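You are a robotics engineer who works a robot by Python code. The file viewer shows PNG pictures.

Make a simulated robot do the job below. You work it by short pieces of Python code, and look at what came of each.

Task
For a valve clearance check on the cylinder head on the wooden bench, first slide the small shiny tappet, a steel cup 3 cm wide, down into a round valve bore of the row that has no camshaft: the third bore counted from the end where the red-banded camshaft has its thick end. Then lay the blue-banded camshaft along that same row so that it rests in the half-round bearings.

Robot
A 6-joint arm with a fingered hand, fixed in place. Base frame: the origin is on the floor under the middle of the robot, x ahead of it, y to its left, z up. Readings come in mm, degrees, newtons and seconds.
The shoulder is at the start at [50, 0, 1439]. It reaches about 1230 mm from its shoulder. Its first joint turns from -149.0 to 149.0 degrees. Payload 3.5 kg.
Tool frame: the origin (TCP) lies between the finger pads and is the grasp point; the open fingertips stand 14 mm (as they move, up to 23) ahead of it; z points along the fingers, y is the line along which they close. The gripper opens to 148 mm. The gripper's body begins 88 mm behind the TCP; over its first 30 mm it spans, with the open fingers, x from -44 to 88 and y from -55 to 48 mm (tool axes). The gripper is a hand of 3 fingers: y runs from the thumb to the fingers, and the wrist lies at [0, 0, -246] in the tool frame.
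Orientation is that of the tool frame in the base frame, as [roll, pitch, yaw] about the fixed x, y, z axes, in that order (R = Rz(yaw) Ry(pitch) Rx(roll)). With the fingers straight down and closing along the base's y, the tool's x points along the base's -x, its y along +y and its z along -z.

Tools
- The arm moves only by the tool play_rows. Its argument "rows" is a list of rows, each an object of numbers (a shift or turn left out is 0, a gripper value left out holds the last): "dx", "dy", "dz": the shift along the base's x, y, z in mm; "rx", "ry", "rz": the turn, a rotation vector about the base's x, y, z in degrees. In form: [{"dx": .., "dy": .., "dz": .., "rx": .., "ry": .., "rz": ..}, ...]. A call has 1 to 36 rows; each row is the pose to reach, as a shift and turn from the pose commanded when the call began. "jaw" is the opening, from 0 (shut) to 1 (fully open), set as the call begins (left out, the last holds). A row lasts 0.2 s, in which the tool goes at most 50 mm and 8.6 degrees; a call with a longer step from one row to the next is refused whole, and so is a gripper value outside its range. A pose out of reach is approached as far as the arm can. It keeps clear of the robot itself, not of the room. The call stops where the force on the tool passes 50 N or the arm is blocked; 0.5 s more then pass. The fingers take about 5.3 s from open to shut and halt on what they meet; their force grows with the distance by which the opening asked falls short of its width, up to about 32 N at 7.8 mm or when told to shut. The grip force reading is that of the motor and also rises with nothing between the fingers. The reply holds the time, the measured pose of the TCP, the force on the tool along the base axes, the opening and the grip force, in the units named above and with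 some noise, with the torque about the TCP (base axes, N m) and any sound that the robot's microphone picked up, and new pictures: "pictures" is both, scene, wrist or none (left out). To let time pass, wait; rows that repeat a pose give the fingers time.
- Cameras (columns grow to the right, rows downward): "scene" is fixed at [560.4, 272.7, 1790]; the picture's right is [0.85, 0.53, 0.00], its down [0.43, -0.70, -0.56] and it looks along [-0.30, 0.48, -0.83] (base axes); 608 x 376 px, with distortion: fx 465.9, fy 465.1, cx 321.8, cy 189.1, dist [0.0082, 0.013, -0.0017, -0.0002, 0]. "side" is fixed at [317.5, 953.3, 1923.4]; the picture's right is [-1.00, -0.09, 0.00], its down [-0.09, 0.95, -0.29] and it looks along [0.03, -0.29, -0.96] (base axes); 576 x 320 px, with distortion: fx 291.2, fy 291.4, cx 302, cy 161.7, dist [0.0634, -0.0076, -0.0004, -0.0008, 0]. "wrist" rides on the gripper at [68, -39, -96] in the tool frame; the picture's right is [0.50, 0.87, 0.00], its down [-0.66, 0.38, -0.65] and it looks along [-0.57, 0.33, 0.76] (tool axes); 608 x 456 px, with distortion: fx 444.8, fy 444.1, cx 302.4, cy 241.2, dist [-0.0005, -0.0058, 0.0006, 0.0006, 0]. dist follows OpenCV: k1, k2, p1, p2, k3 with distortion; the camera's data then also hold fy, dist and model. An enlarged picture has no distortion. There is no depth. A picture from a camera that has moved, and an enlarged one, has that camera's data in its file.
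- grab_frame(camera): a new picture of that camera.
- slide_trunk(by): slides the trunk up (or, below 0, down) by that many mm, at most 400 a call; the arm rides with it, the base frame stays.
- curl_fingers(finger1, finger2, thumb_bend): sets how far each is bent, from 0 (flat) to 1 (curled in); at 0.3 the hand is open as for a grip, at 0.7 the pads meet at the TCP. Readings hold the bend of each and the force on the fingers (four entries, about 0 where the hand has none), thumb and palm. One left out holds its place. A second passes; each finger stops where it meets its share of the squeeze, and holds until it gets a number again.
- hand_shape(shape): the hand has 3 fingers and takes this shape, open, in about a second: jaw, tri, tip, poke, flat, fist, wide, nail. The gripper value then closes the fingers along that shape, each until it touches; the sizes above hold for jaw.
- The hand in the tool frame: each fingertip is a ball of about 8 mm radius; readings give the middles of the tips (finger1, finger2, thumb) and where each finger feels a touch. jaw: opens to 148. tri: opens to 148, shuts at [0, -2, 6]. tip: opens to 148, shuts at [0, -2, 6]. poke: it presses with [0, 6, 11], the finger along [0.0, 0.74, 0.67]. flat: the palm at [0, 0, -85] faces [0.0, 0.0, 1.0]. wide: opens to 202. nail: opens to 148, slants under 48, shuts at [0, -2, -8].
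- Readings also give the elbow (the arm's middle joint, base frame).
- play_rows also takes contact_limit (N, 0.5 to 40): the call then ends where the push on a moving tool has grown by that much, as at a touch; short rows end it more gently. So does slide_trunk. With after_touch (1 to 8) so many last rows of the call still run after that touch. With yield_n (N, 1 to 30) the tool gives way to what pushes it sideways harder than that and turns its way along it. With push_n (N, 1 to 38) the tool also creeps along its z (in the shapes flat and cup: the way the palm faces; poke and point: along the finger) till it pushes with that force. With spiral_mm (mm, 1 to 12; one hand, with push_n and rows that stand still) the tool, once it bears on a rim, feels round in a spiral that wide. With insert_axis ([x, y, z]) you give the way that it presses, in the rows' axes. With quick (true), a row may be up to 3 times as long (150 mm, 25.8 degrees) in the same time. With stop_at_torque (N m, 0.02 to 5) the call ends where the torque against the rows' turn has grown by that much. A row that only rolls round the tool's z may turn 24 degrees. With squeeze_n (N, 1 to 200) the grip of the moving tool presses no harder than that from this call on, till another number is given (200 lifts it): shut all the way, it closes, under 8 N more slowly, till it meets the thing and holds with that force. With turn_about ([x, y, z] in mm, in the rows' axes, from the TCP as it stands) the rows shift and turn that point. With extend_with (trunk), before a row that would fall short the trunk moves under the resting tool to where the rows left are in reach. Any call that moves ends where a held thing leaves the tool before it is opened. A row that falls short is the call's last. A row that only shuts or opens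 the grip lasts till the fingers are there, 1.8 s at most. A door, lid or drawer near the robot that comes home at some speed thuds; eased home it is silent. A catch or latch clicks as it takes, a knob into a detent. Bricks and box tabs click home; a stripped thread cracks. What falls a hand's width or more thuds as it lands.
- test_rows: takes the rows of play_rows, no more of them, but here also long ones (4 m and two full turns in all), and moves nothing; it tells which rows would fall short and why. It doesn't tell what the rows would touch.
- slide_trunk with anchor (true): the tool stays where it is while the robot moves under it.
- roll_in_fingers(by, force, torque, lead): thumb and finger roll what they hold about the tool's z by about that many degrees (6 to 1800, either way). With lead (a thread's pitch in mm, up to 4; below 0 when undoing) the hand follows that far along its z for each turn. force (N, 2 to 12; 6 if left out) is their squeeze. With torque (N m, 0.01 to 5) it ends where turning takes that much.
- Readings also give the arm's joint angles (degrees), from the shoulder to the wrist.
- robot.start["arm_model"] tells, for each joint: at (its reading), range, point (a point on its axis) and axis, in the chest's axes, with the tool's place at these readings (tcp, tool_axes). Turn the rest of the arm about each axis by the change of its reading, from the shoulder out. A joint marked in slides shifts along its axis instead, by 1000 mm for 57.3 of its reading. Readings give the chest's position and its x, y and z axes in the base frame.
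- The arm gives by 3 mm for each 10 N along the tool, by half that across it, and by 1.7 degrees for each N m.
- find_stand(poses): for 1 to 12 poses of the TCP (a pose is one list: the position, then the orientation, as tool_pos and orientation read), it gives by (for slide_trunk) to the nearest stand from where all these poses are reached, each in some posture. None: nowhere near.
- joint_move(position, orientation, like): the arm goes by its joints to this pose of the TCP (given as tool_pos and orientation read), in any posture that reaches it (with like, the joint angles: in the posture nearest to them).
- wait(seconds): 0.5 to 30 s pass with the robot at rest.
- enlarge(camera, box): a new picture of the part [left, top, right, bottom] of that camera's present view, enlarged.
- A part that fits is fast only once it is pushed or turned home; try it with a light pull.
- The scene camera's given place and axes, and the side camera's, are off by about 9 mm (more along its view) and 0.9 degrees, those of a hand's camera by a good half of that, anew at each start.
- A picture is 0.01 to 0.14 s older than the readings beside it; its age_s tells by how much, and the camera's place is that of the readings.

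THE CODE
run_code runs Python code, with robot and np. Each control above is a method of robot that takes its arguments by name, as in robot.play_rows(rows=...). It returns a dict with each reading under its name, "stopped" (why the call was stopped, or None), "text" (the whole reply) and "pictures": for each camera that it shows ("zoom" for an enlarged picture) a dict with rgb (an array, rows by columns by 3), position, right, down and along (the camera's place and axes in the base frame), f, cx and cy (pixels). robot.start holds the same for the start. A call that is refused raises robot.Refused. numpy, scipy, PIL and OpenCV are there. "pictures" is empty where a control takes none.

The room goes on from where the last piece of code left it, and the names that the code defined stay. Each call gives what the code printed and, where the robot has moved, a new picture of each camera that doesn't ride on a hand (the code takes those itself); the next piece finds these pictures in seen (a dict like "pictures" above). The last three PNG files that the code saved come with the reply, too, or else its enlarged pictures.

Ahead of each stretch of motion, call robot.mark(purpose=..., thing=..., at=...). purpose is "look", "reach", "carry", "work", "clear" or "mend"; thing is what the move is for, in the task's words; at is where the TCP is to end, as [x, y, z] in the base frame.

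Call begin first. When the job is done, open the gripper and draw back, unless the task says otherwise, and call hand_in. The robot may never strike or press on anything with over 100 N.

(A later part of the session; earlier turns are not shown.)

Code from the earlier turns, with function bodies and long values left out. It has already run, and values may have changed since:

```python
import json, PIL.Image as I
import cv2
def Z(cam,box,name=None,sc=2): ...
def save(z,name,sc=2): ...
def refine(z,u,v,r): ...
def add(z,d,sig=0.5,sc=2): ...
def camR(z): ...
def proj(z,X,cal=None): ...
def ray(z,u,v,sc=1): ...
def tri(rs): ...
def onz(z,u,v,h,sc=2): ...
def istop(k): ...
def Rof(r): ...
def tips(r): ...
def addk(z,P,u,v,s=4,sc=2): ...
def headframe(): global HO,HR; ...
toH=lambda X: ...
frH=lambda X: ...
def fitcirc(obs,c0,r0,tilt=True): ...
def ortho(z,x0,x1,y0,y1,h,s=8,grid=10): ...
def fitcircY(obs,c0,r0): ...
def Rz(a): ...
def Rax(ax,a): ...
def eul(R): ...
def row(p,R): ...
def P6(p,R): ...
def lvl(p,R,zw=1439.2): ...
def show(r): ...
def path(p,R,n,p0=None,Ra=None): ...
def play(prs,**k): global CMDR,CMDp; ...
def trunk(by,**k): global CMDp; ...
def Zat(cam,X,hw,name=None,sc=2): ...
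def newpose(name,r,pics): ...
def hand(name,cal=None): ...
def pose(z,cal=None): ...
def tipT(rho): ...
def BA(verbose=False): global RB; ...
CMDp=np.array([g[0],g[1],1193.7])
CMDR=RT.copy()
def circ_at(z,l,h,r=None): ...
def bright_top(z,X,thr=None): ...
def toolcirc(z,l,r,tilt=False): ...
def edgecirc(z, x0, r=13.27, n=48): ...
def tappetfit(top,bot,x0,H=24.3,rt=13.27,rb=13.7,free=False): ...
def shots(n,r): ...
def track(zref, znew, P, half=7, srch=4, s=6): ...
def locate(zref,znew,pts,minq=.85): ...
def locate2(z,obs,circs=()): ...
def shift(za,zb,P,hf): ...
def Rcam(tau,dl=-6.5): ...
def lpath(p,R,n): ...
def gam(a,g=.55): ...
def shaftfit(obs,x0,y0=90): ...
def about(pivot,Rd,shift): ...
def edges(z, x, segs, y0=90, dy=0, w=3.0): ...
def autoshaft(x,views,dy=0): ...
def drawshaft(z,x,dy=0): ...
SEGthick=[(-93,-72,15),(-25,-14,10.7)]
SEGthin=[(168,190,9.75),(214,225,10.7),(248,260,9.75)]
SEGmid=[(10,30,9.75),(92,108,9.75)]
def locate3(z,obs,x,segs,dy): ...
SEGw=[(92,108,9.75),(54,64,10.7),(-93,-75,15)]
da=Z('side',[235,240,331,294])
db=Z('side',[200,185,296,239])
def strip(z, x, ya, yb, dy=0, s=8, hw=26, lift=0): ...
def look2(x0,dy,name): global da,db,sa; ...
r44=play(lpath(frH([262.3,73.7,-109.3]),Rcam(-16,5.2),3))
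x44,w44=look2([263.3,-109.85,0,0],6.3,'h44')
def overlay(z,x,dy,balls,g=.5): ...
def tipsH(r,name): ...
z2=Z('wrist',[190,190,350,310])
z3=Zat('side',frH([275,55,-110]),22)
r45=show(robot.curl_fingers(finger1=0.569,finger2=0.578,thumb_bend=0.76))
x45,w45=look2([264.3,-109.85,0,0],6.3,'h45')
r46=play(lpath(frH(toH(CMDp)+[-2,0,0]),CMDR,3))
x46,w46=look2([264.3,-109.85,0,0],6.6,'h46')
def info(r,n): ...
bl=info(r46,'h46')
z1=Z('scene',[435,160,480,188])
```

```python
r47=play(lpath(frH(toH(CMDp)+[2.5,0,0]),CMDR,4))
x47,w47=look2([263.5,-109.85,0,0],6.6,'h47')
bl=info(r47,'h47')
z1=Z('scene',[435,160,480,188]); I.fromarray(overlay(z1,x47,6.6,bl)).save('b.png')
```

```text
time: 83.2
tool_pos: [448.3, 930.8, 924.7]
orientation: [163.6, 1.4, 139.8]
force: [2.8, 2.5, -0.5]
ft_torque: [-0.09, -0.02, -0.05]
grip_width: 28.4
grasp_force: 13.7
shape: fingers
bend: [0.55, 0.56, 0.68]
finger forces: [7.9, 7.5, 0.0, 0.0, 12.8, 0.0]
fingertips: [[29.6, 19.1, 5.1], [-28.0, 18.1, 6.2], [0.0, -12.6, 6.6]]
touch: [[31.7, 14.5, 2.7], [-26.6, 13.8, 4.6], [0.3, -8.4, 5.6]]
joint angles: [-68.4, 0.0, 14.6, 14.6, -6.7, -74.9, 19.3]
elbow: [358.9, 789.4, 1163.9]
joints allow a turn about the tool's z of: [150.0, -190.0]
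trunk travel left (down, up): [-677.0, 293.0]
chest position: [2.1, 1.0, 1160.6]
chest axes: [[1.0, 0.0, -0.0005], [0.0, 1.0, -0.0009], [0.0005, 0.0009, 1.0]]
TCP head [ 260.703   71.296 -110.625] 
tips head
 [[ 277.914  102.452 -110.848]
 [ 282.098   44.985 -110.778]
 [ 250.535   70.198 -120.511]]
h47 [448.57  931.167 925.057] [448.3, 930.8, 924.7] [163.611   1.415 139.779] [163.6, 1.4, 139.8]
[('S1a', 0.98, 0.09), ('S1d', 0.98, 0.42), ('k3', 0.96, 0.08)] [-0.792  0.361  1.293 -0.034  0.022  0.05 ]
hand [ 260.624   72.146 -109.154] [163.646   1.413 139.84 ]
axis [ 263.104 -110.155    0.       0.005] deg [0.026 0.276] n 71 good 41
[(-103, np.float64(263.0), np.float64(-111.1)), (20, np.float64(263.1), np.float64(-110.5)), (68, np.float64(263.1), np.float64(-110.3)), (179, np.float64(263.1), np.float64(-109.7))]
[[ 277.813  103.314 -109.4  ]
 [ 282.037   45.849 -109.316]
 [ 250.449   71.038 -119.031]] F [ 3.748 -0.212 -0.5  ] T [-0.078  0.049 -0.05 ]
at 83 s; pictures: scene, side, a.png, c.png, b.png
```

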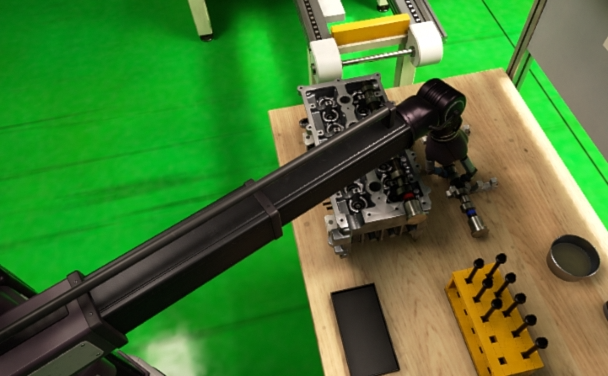

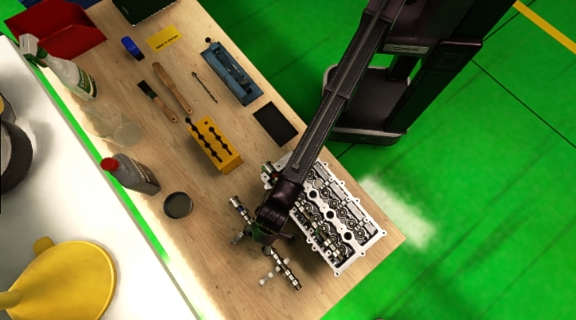

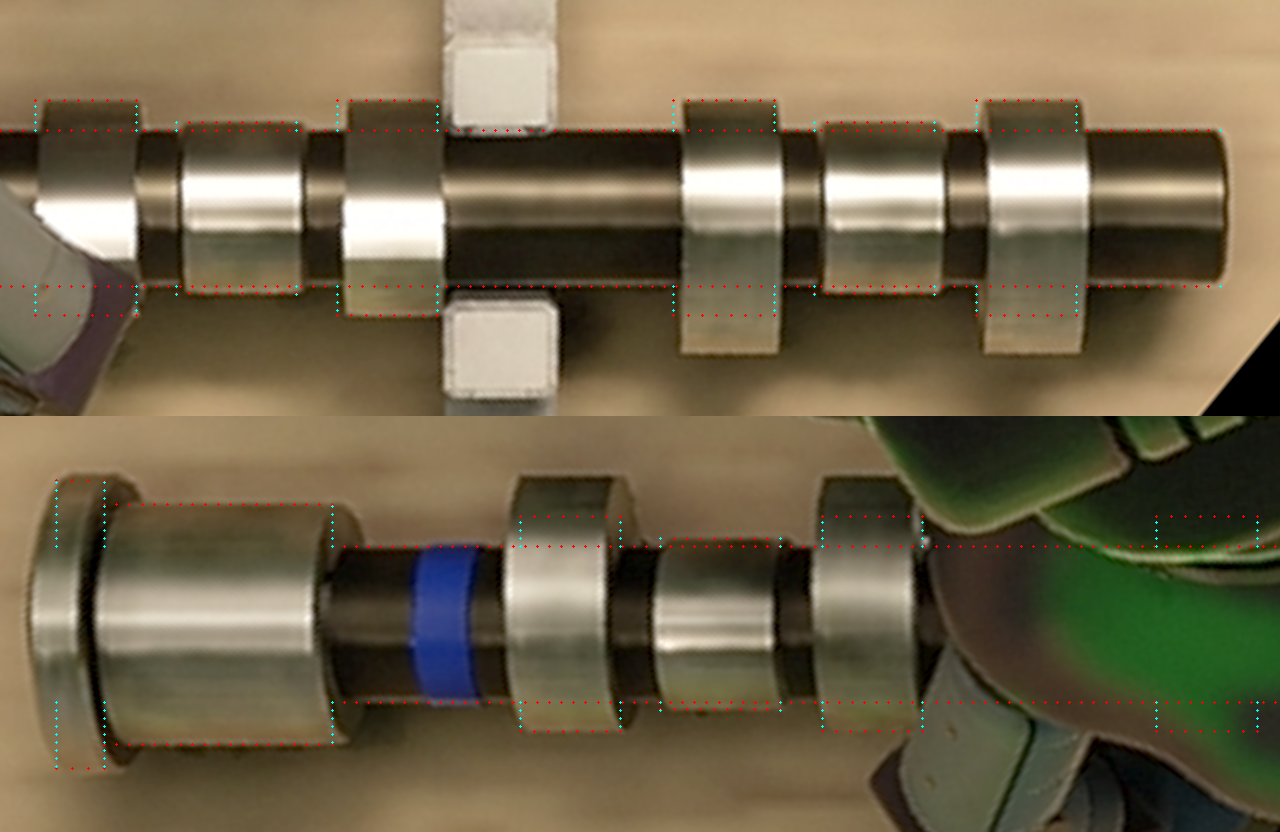

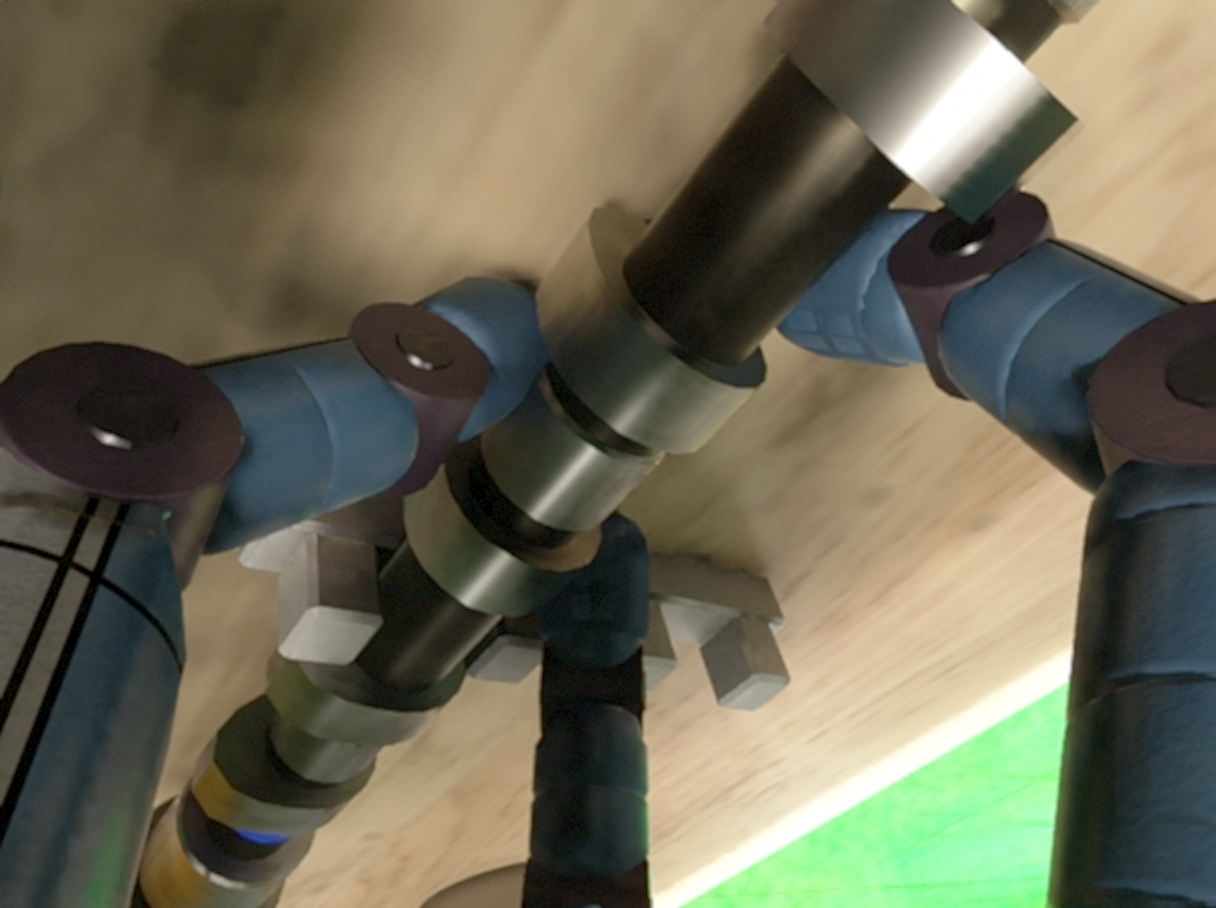

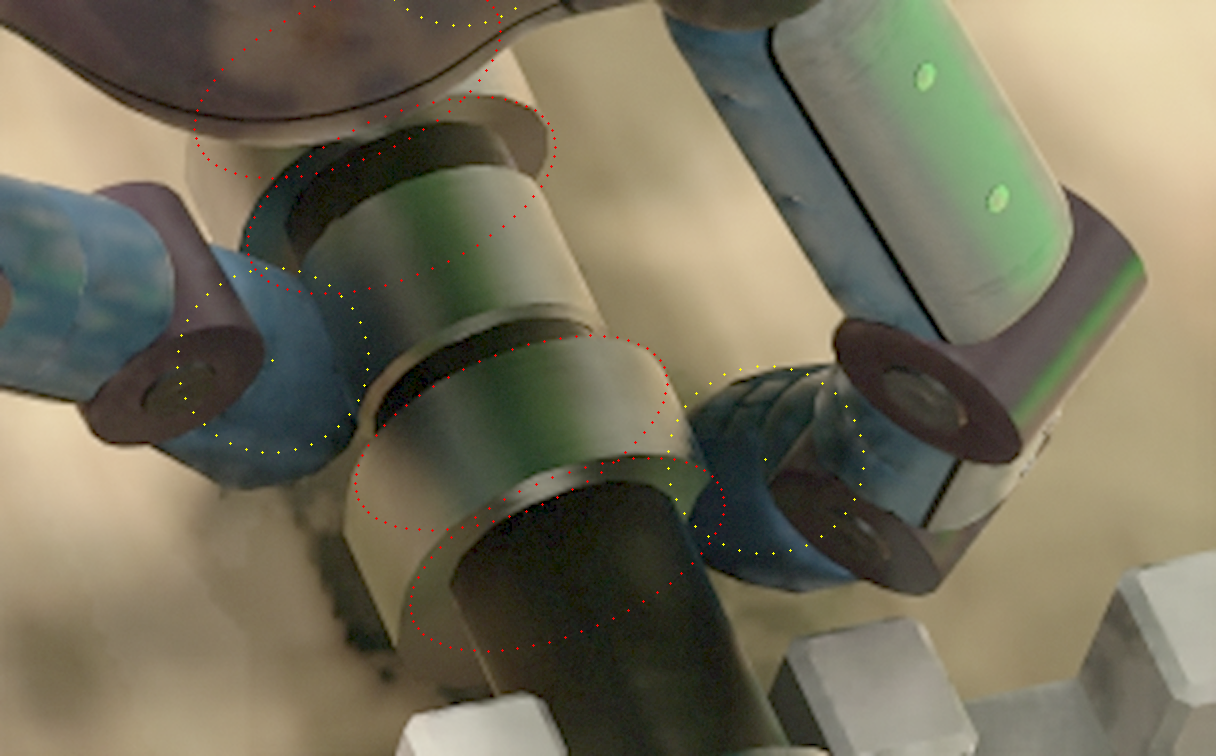

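```python
r48=show(robot.curl_fingers(finger1=0.569,finger2=0.578,thumb_bend=0.82))
x48,w48=look2([263.5,-109.85,0,0],7,'h48')
bl=info(r48,'h48')
z1=Z('scene',[435,160,480,188]); I.fromarray(overlay(z1,x48,7,bl)).save('b.png')
```

```text
time: 84.1
tool_pos: [448.5, 931.7, 925.1]
orientation: [163.7, 1.1, 139.8]
force: [2.4, -1.0, -3.1]
mean force: [1.7, -0.34, -2.11]
ft_torque: [0.02, 0.07, -0.04]
grip_width: 27.8
grasp_force: 17.5
shape: fingers
bend: [0.55, 0.56, 0.68]
finger forces: [8.2, 8.7, 0.0, 0.0, 19.0, 0.1]
fingertips: [[29.4, 19.4, 6.6], [-28.3, 19.2, 6.0], [0.0, -11.8, 6.1]]
touch: [[30.6, 15.3, 3.7], [-28.0, 14.5, 5.0], [0.1, -7.6, 5.1]]
joint angles: [-68.4, 0.0, 14.5, 14.5, -6.4, -74.9, 19.2]
elbow: [363.8, 789.2, 1159.7]
trunk travel left (down, up): [-677.0, 293.0]
chest position: [0.7, 0.6, 1161.2]
chest axes: [[1.0, 0.0001, -0.0005], [-0.0001, 1.0, -0.001], [0.0005, 0.001, 1.0]]
TCP head [ 261.481   71.791 -110.225] 
tips head
 [[ 279.418  102.781 -111.679]
 [ 283.895   45.275 -110.052]
 [ 251.915   70.81  -119.39 ]]
h48 [447.823 931.857 925.633] [448.5, 931.7, 925.1] [163.715   1.08  139.78 ] [163.7, 1.1, 139.8]
[('S1a', 0.98, 0.08), ('S1d', 0.98, 0.48), ('k3', 0.98, 0.06)] [-1.004 -0.287  0.696 -0.028  0.019  0.036]
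hand [ 260.384   72.592 -109.263] [163.741   1.093 139.826]
axis [ 263.743 -109.746    0.       0.002] deg [0.021 0.126] n 71 good 46
[(-103, np.float64(263.7), np.float64(-110.2)), (20, np.float64(263.7), np.float64(-109.9)), (68, np.float64(263.7), np.float64(-109.8)), (179, np.float64(263.8), np.float64(-109.6))]
[[ 278.306  103.591 -110.728]
 [ 282.81    46.086 -109.107]
 [ 250.812   71.607 -118.421]] F [ 0.99  -2.404 -3.1  ] T [ 0.064  0.035 -0.04 ]
at 84 s; pictures: scene, side, a.png, c.png, b.png
```

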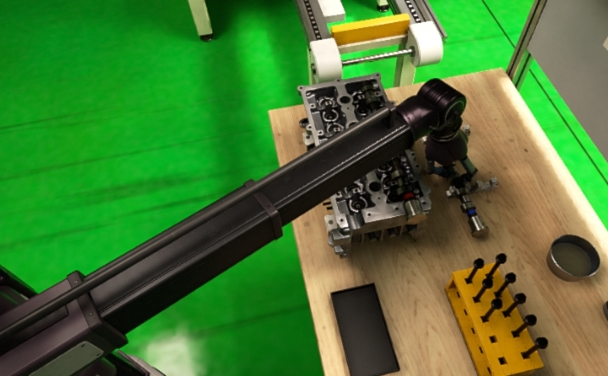

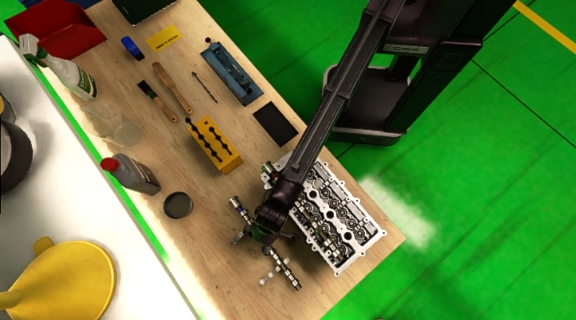

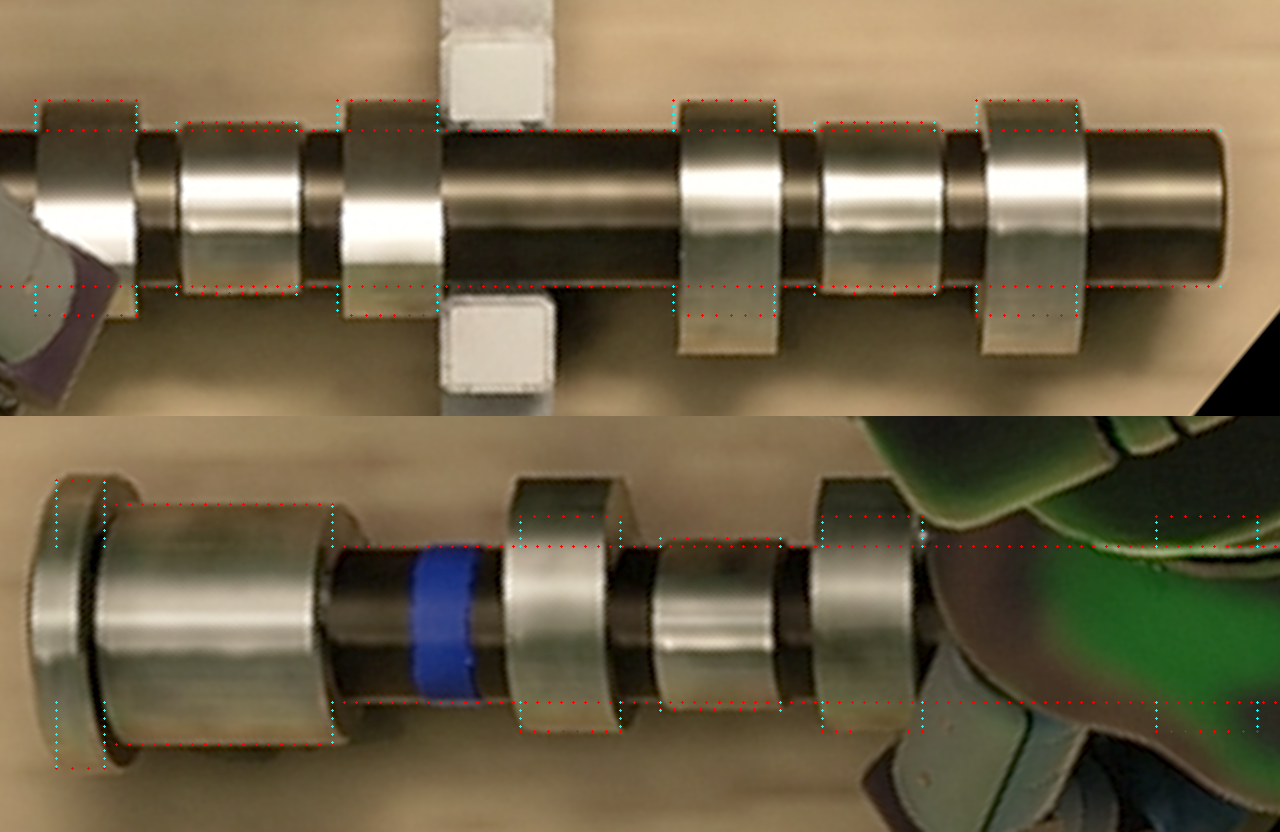

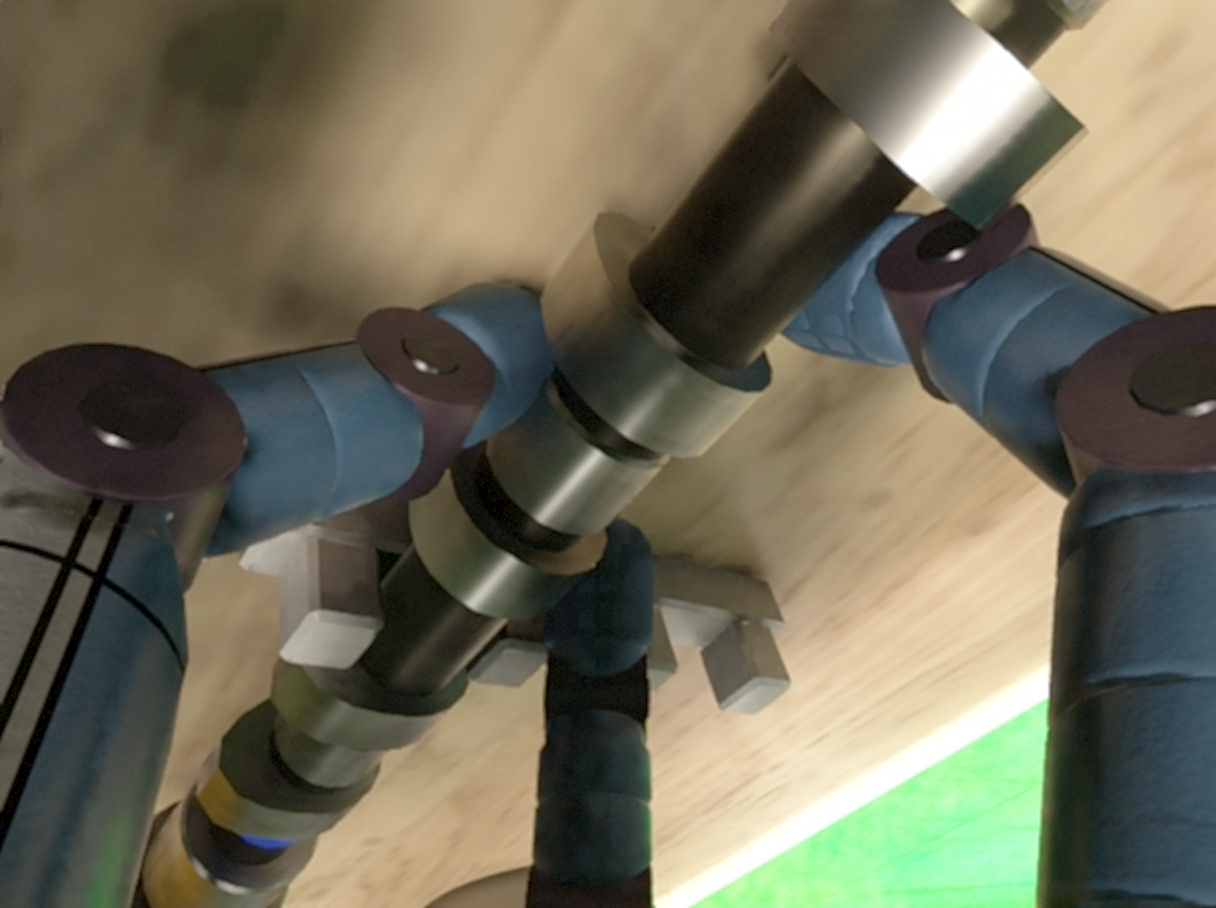

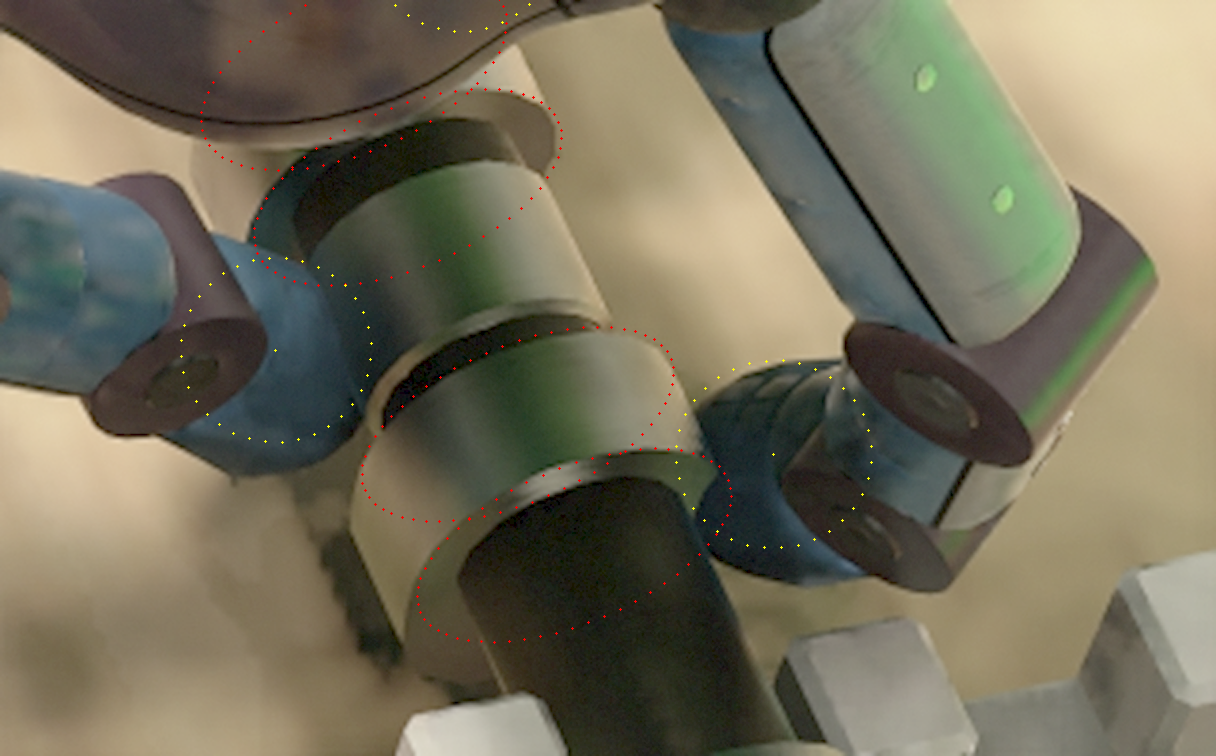

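```python
robot.mark(purpose='carry',thing='blue-banded camshaft',at=[float(v) for v in frH([0,82,6])])
r49=trunk(8)
x49,w49=look2([263.5,-104,0,0],7,'h49')
bl=info(r49,'h49')
z1=Z('scene',[435,160,480,188]); I.fromarray(overlay(z1,x49,7,bl)).save('b.png')
```

```text
time: 85.1
tool_pos: [447.9, 933.2, 935.2]
orientation: [163.7, 1.5, 139.8]
force: [1.2, -1.8, -10.4]
ft_torque: [-0.09, -0.08, -0.03]
grip_width: 28.4
grasp_force: 17.5
shape: fingers
bend: [0.55, 0.56, 0.68]
finger forces: [7.8, 8.4, 0.0, 0.1, 19.2, 0.1]
fingertips: [[29.6, 19.6, 8.2], [-28.4, 18.4, 6.1], [0.0, -11.8, 6.1]]
touch: [[31.7, 13.9, 5.5], [-27.2, 12.9, 3.5], [-0.4, -8.0, 4.4]]
joint angles: [-68.5, 0.0, 14.6, 14.6, -6.8, -75.0, 19.4]
elbow: [361.1, 788.3, 1172.3]
trunk travel left (down, up): [-685.0, 285.0]
chest position: [0.5, 1.4, 1172.2]
chest axes: [[1.0, -0.0002, -0.0005], [0.0002, 1.0, -0.0009], [0.0005, 0.0009, 1.0]]
TCP head [ 262.117   73.276 -100.125] 
tips head
 [[ 280.68   104.47  -103.269]
 [ 283.803   46.592 -100.072]
 [ 252.557   72.231 -109.289]]
h49 [447.414 931.263 936.5  ] [447.9, 933.2, 935.2] [163.668   1.502 139.739] [163.7, 1.5, 139.8]
[('S1a', 0.88, 0.29), ('S1d', 0.99, 0.22), ('k3', 0.94, 2.03)] [ 0.235 -0.829  1.184 -0.075  0.054  0.073]
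hand [260.84   72.011 -98.291] [163.776   1.509 139.845]
axis [263.409 -99.642  -0.002  -0.029] deg [-0.141 -1.644] n 69 good 43
[(-103, np.float64(263.9), np.float64(-94.1)), (20, np.float64(263.6), np.float64(-97.6)), (68, np.float64(263.5), np.float64(-99.0)), (179, np.float64(263.2), np.float64(-102.2))]
[[ 279.376  103.218 -101.466]
 [ 282.546   45.343  -98.259]
 [ 251.269   70.956 -107.442]] F [ -0.424  -2.121 -10.4  ] T [-0.12   0.007 -0.03 ]
at 85 s; pictures: scene, side, a.png, c.png, b.png
```

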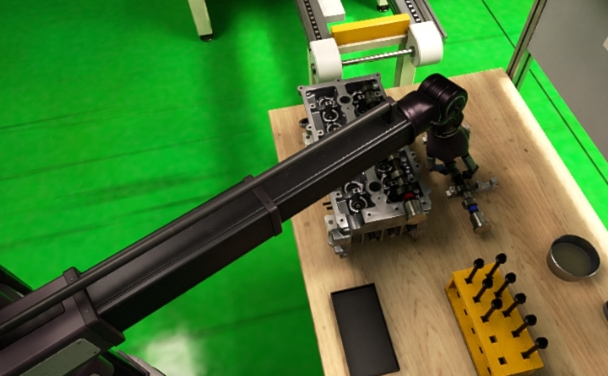

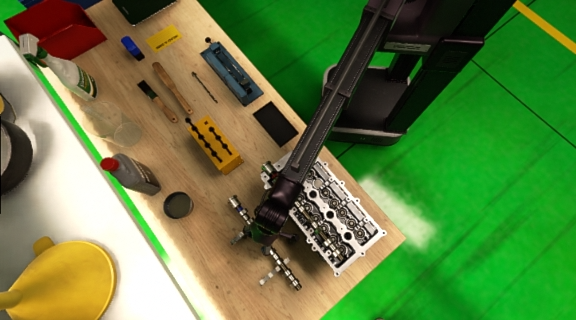

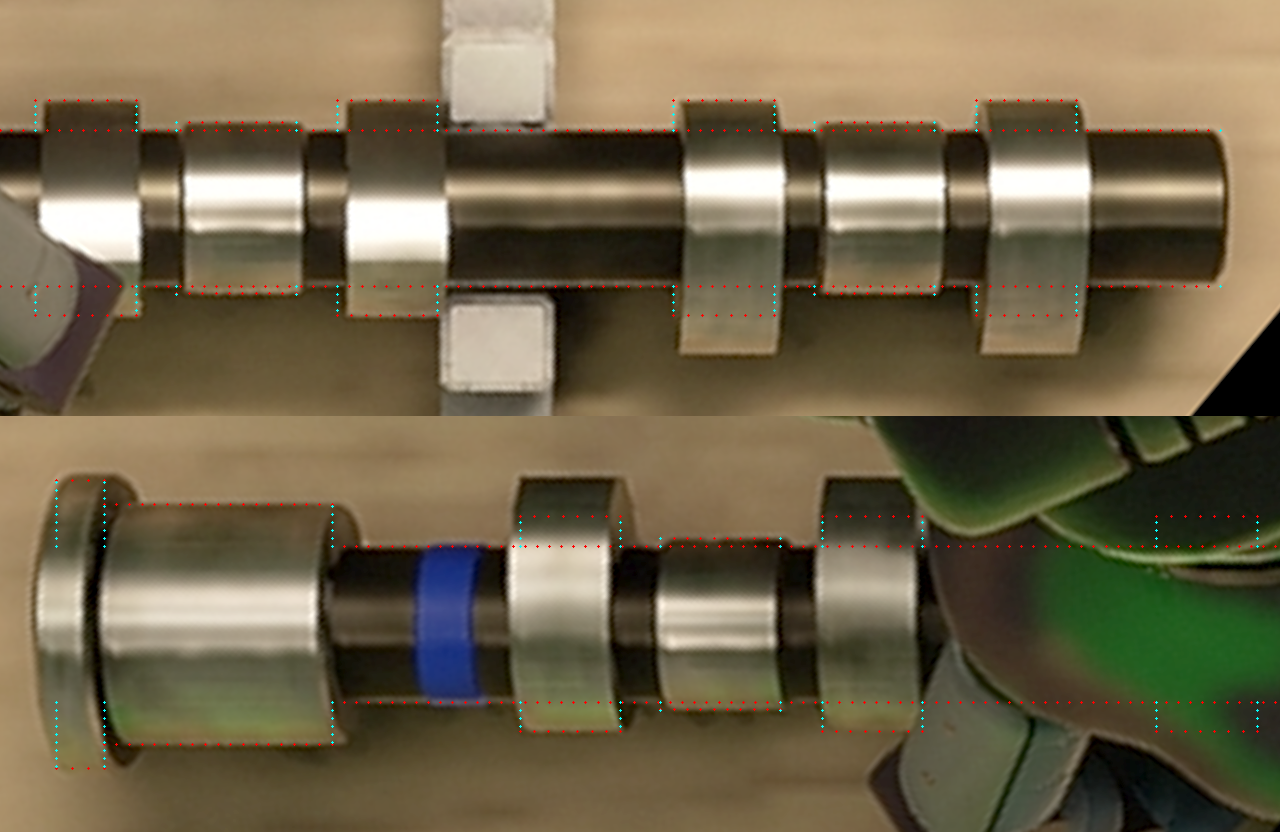

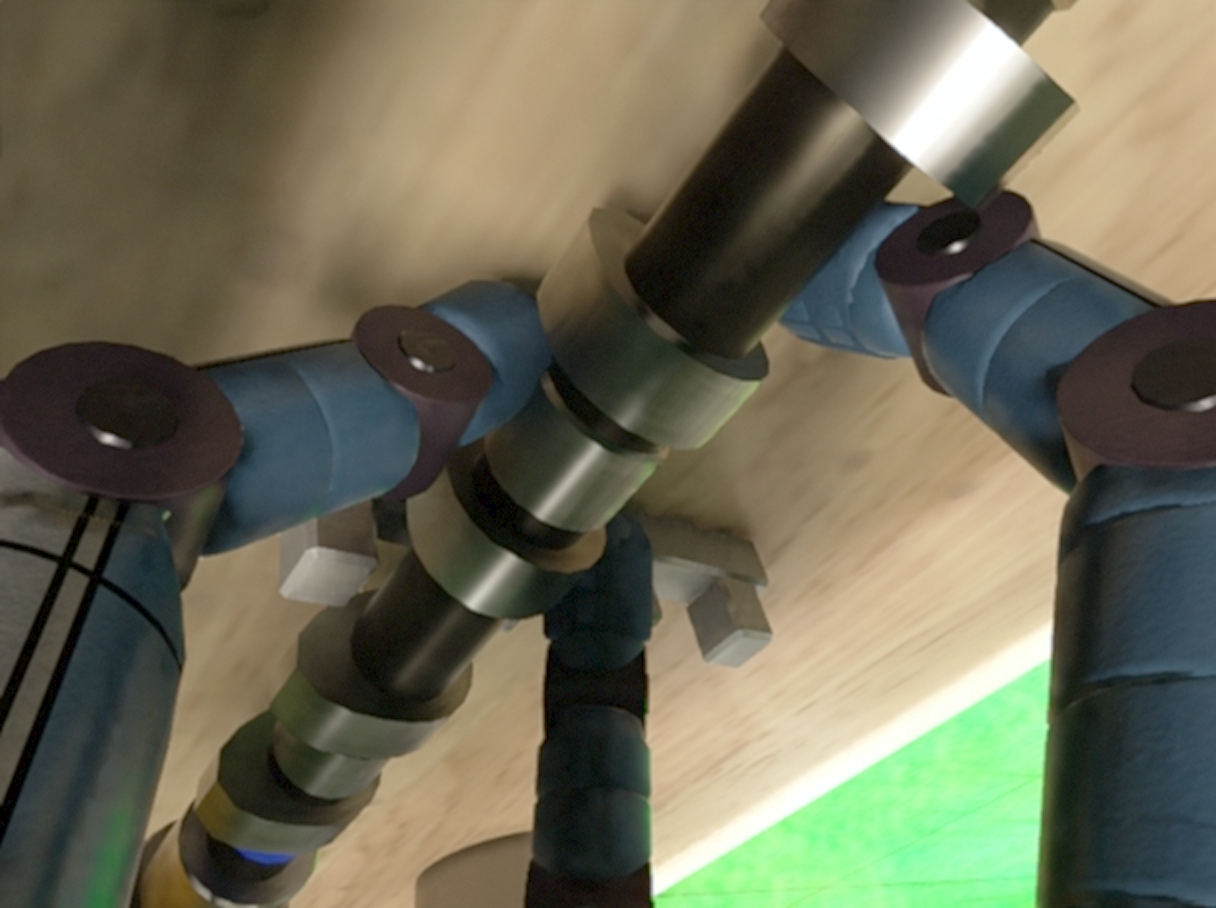

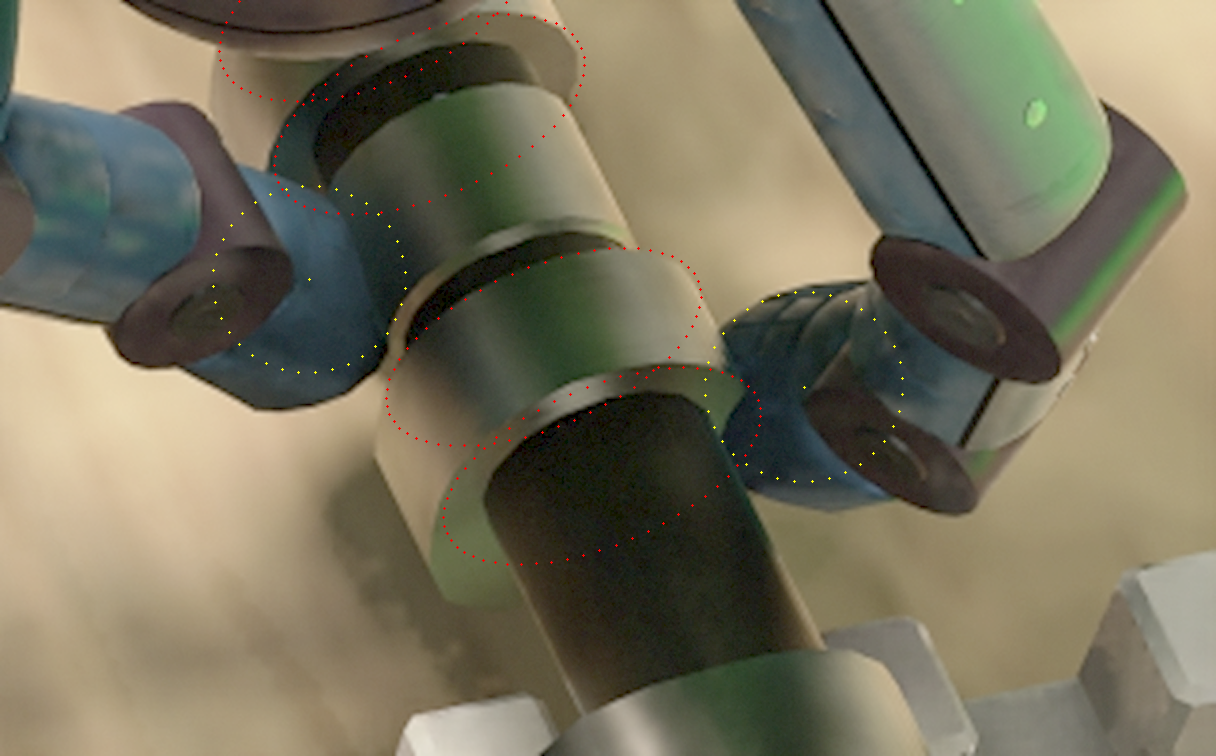

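```python
r50=trunk(165)
w50=Z('wrist',[0,0,608,456]); newpose('h50',r50,[w50])
print('F',np.array(r50['force'])@HR,'T',np.array(r50['ft_torque'])@HR)
I.fromarray(gam(cv2.resize(w50['rgb'],None,fx=2,fy=2,interpolation=cv2.INTER_CUBIC),.6)).save('c.png')
def look3(x0,dy,w,segw=SEGw):
    global da,db,sa,sb
    P=lambda y:frH([x0[0]+x0[2]*(y+dy-90),y+dy,x0[1]+x0[3]*(y+dy-90)])
    da=Zat('side',P(190),52); db=Zat('side',P(-40),52); sa=Zat('scene',P(-20),80); sb=Zat('scene',P(200),60)
    x=np.array(x0,float)
    x=autoshaft(x,[(da,SEGthin),(db,SEGthick),(sa,SEGthick+SEGmid[:1]),(w,segw)],dy)
    print([(y,float(round(x[0]+x[2]*(y+dy-90),1)),float(round(x[1]+x[3]*(y+dy-90),1))) for y in (-85,-20,60,139,219)])
    I.fromarray(np.vstack([strip(da,x,110,270,dy),strip(db,x,-110,50,dy)])).save('a.png')
    I.fromarray(np.vstack([strip(sa,x,-110,100,dy,s=6),strip(sb,x,70,280,dy,s=6),strip(w,x,-70,140,dy,s=6)])).save('b.png')
    I.fromarray(gam(cv2.resize(w['rgb'],None,fx=2,fy=2,interpolation=cv2.INTER_CUBIC),.7)).save('c.png')
    return x
x50=look3([263.4,65,-0.002,-0.02],7.5,w50)
```

```text
time: 87.5
tool_pos: [447.2, 931.8, 1099.1]
orientation: [163.8, 1.3, 139.9]
force: [-0.3, 0.5, -10.4]
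ft_torque: [-0.09, -0.02, 0.0]
grip_width: 28.4
grasp_force: 18.2
shape: fingers
bend: [0.55, 0.57, 0.68]
finger forces: [6.9, 9.6, 0.1, 0.0, 19.7, 0.0]
fingertips: [[31.6, 18.6, 7.6], [-26.9, 17.4, 5.8], [0.0, -12.0, 7.3]]
touch: [[31.7, 13.6, 5.0], [-27.5, 12.9, 3.9], [1.4, -8.3, 4.5]]
joint angles: [-68.4, 0.0, 14.6, 14.6, -6.5, -75.0, 19.2]
elbow: [361.9, 788.6, 1336.2]
trunk travel left (down, up): [-850.0, 120.0]
chest position: [0.5, 0.5, 1337.8]
chest axes: [[1.0, -0.0001, -0.0004], [0.0001, 1.0, -0.0013], [0.0004, 0.0013, 1.0]]
TCP head [260.632  72.781  63.775] 
tips head
 [[277.841 105.919  60.949]
 [281.195  47.539  63.67 ]
 [251.2    71.735  53.419]]
h50 [ 447.293  932.22  1101.109] [447.2, 931.8, 1099.1] [163.884   1.299 139.928] [163.8, 1.3, 139.9]
F [  0.141   0.566 -10.4  ] T [-0.078  0.049  0.   ]
axis [262.967  63.126  -0.013  -0.023] deg [-0.757 -1.304] n 64 good 43
[(-85, 265.2, 66.9), (-20, 264.3, 65.5), (60, 263.3, 63.6), (139, 262.2, 61.8), (219, 261.2, 60.0)]
at 88 s; pictures: scene, side, a.png, b.png, c.png
```

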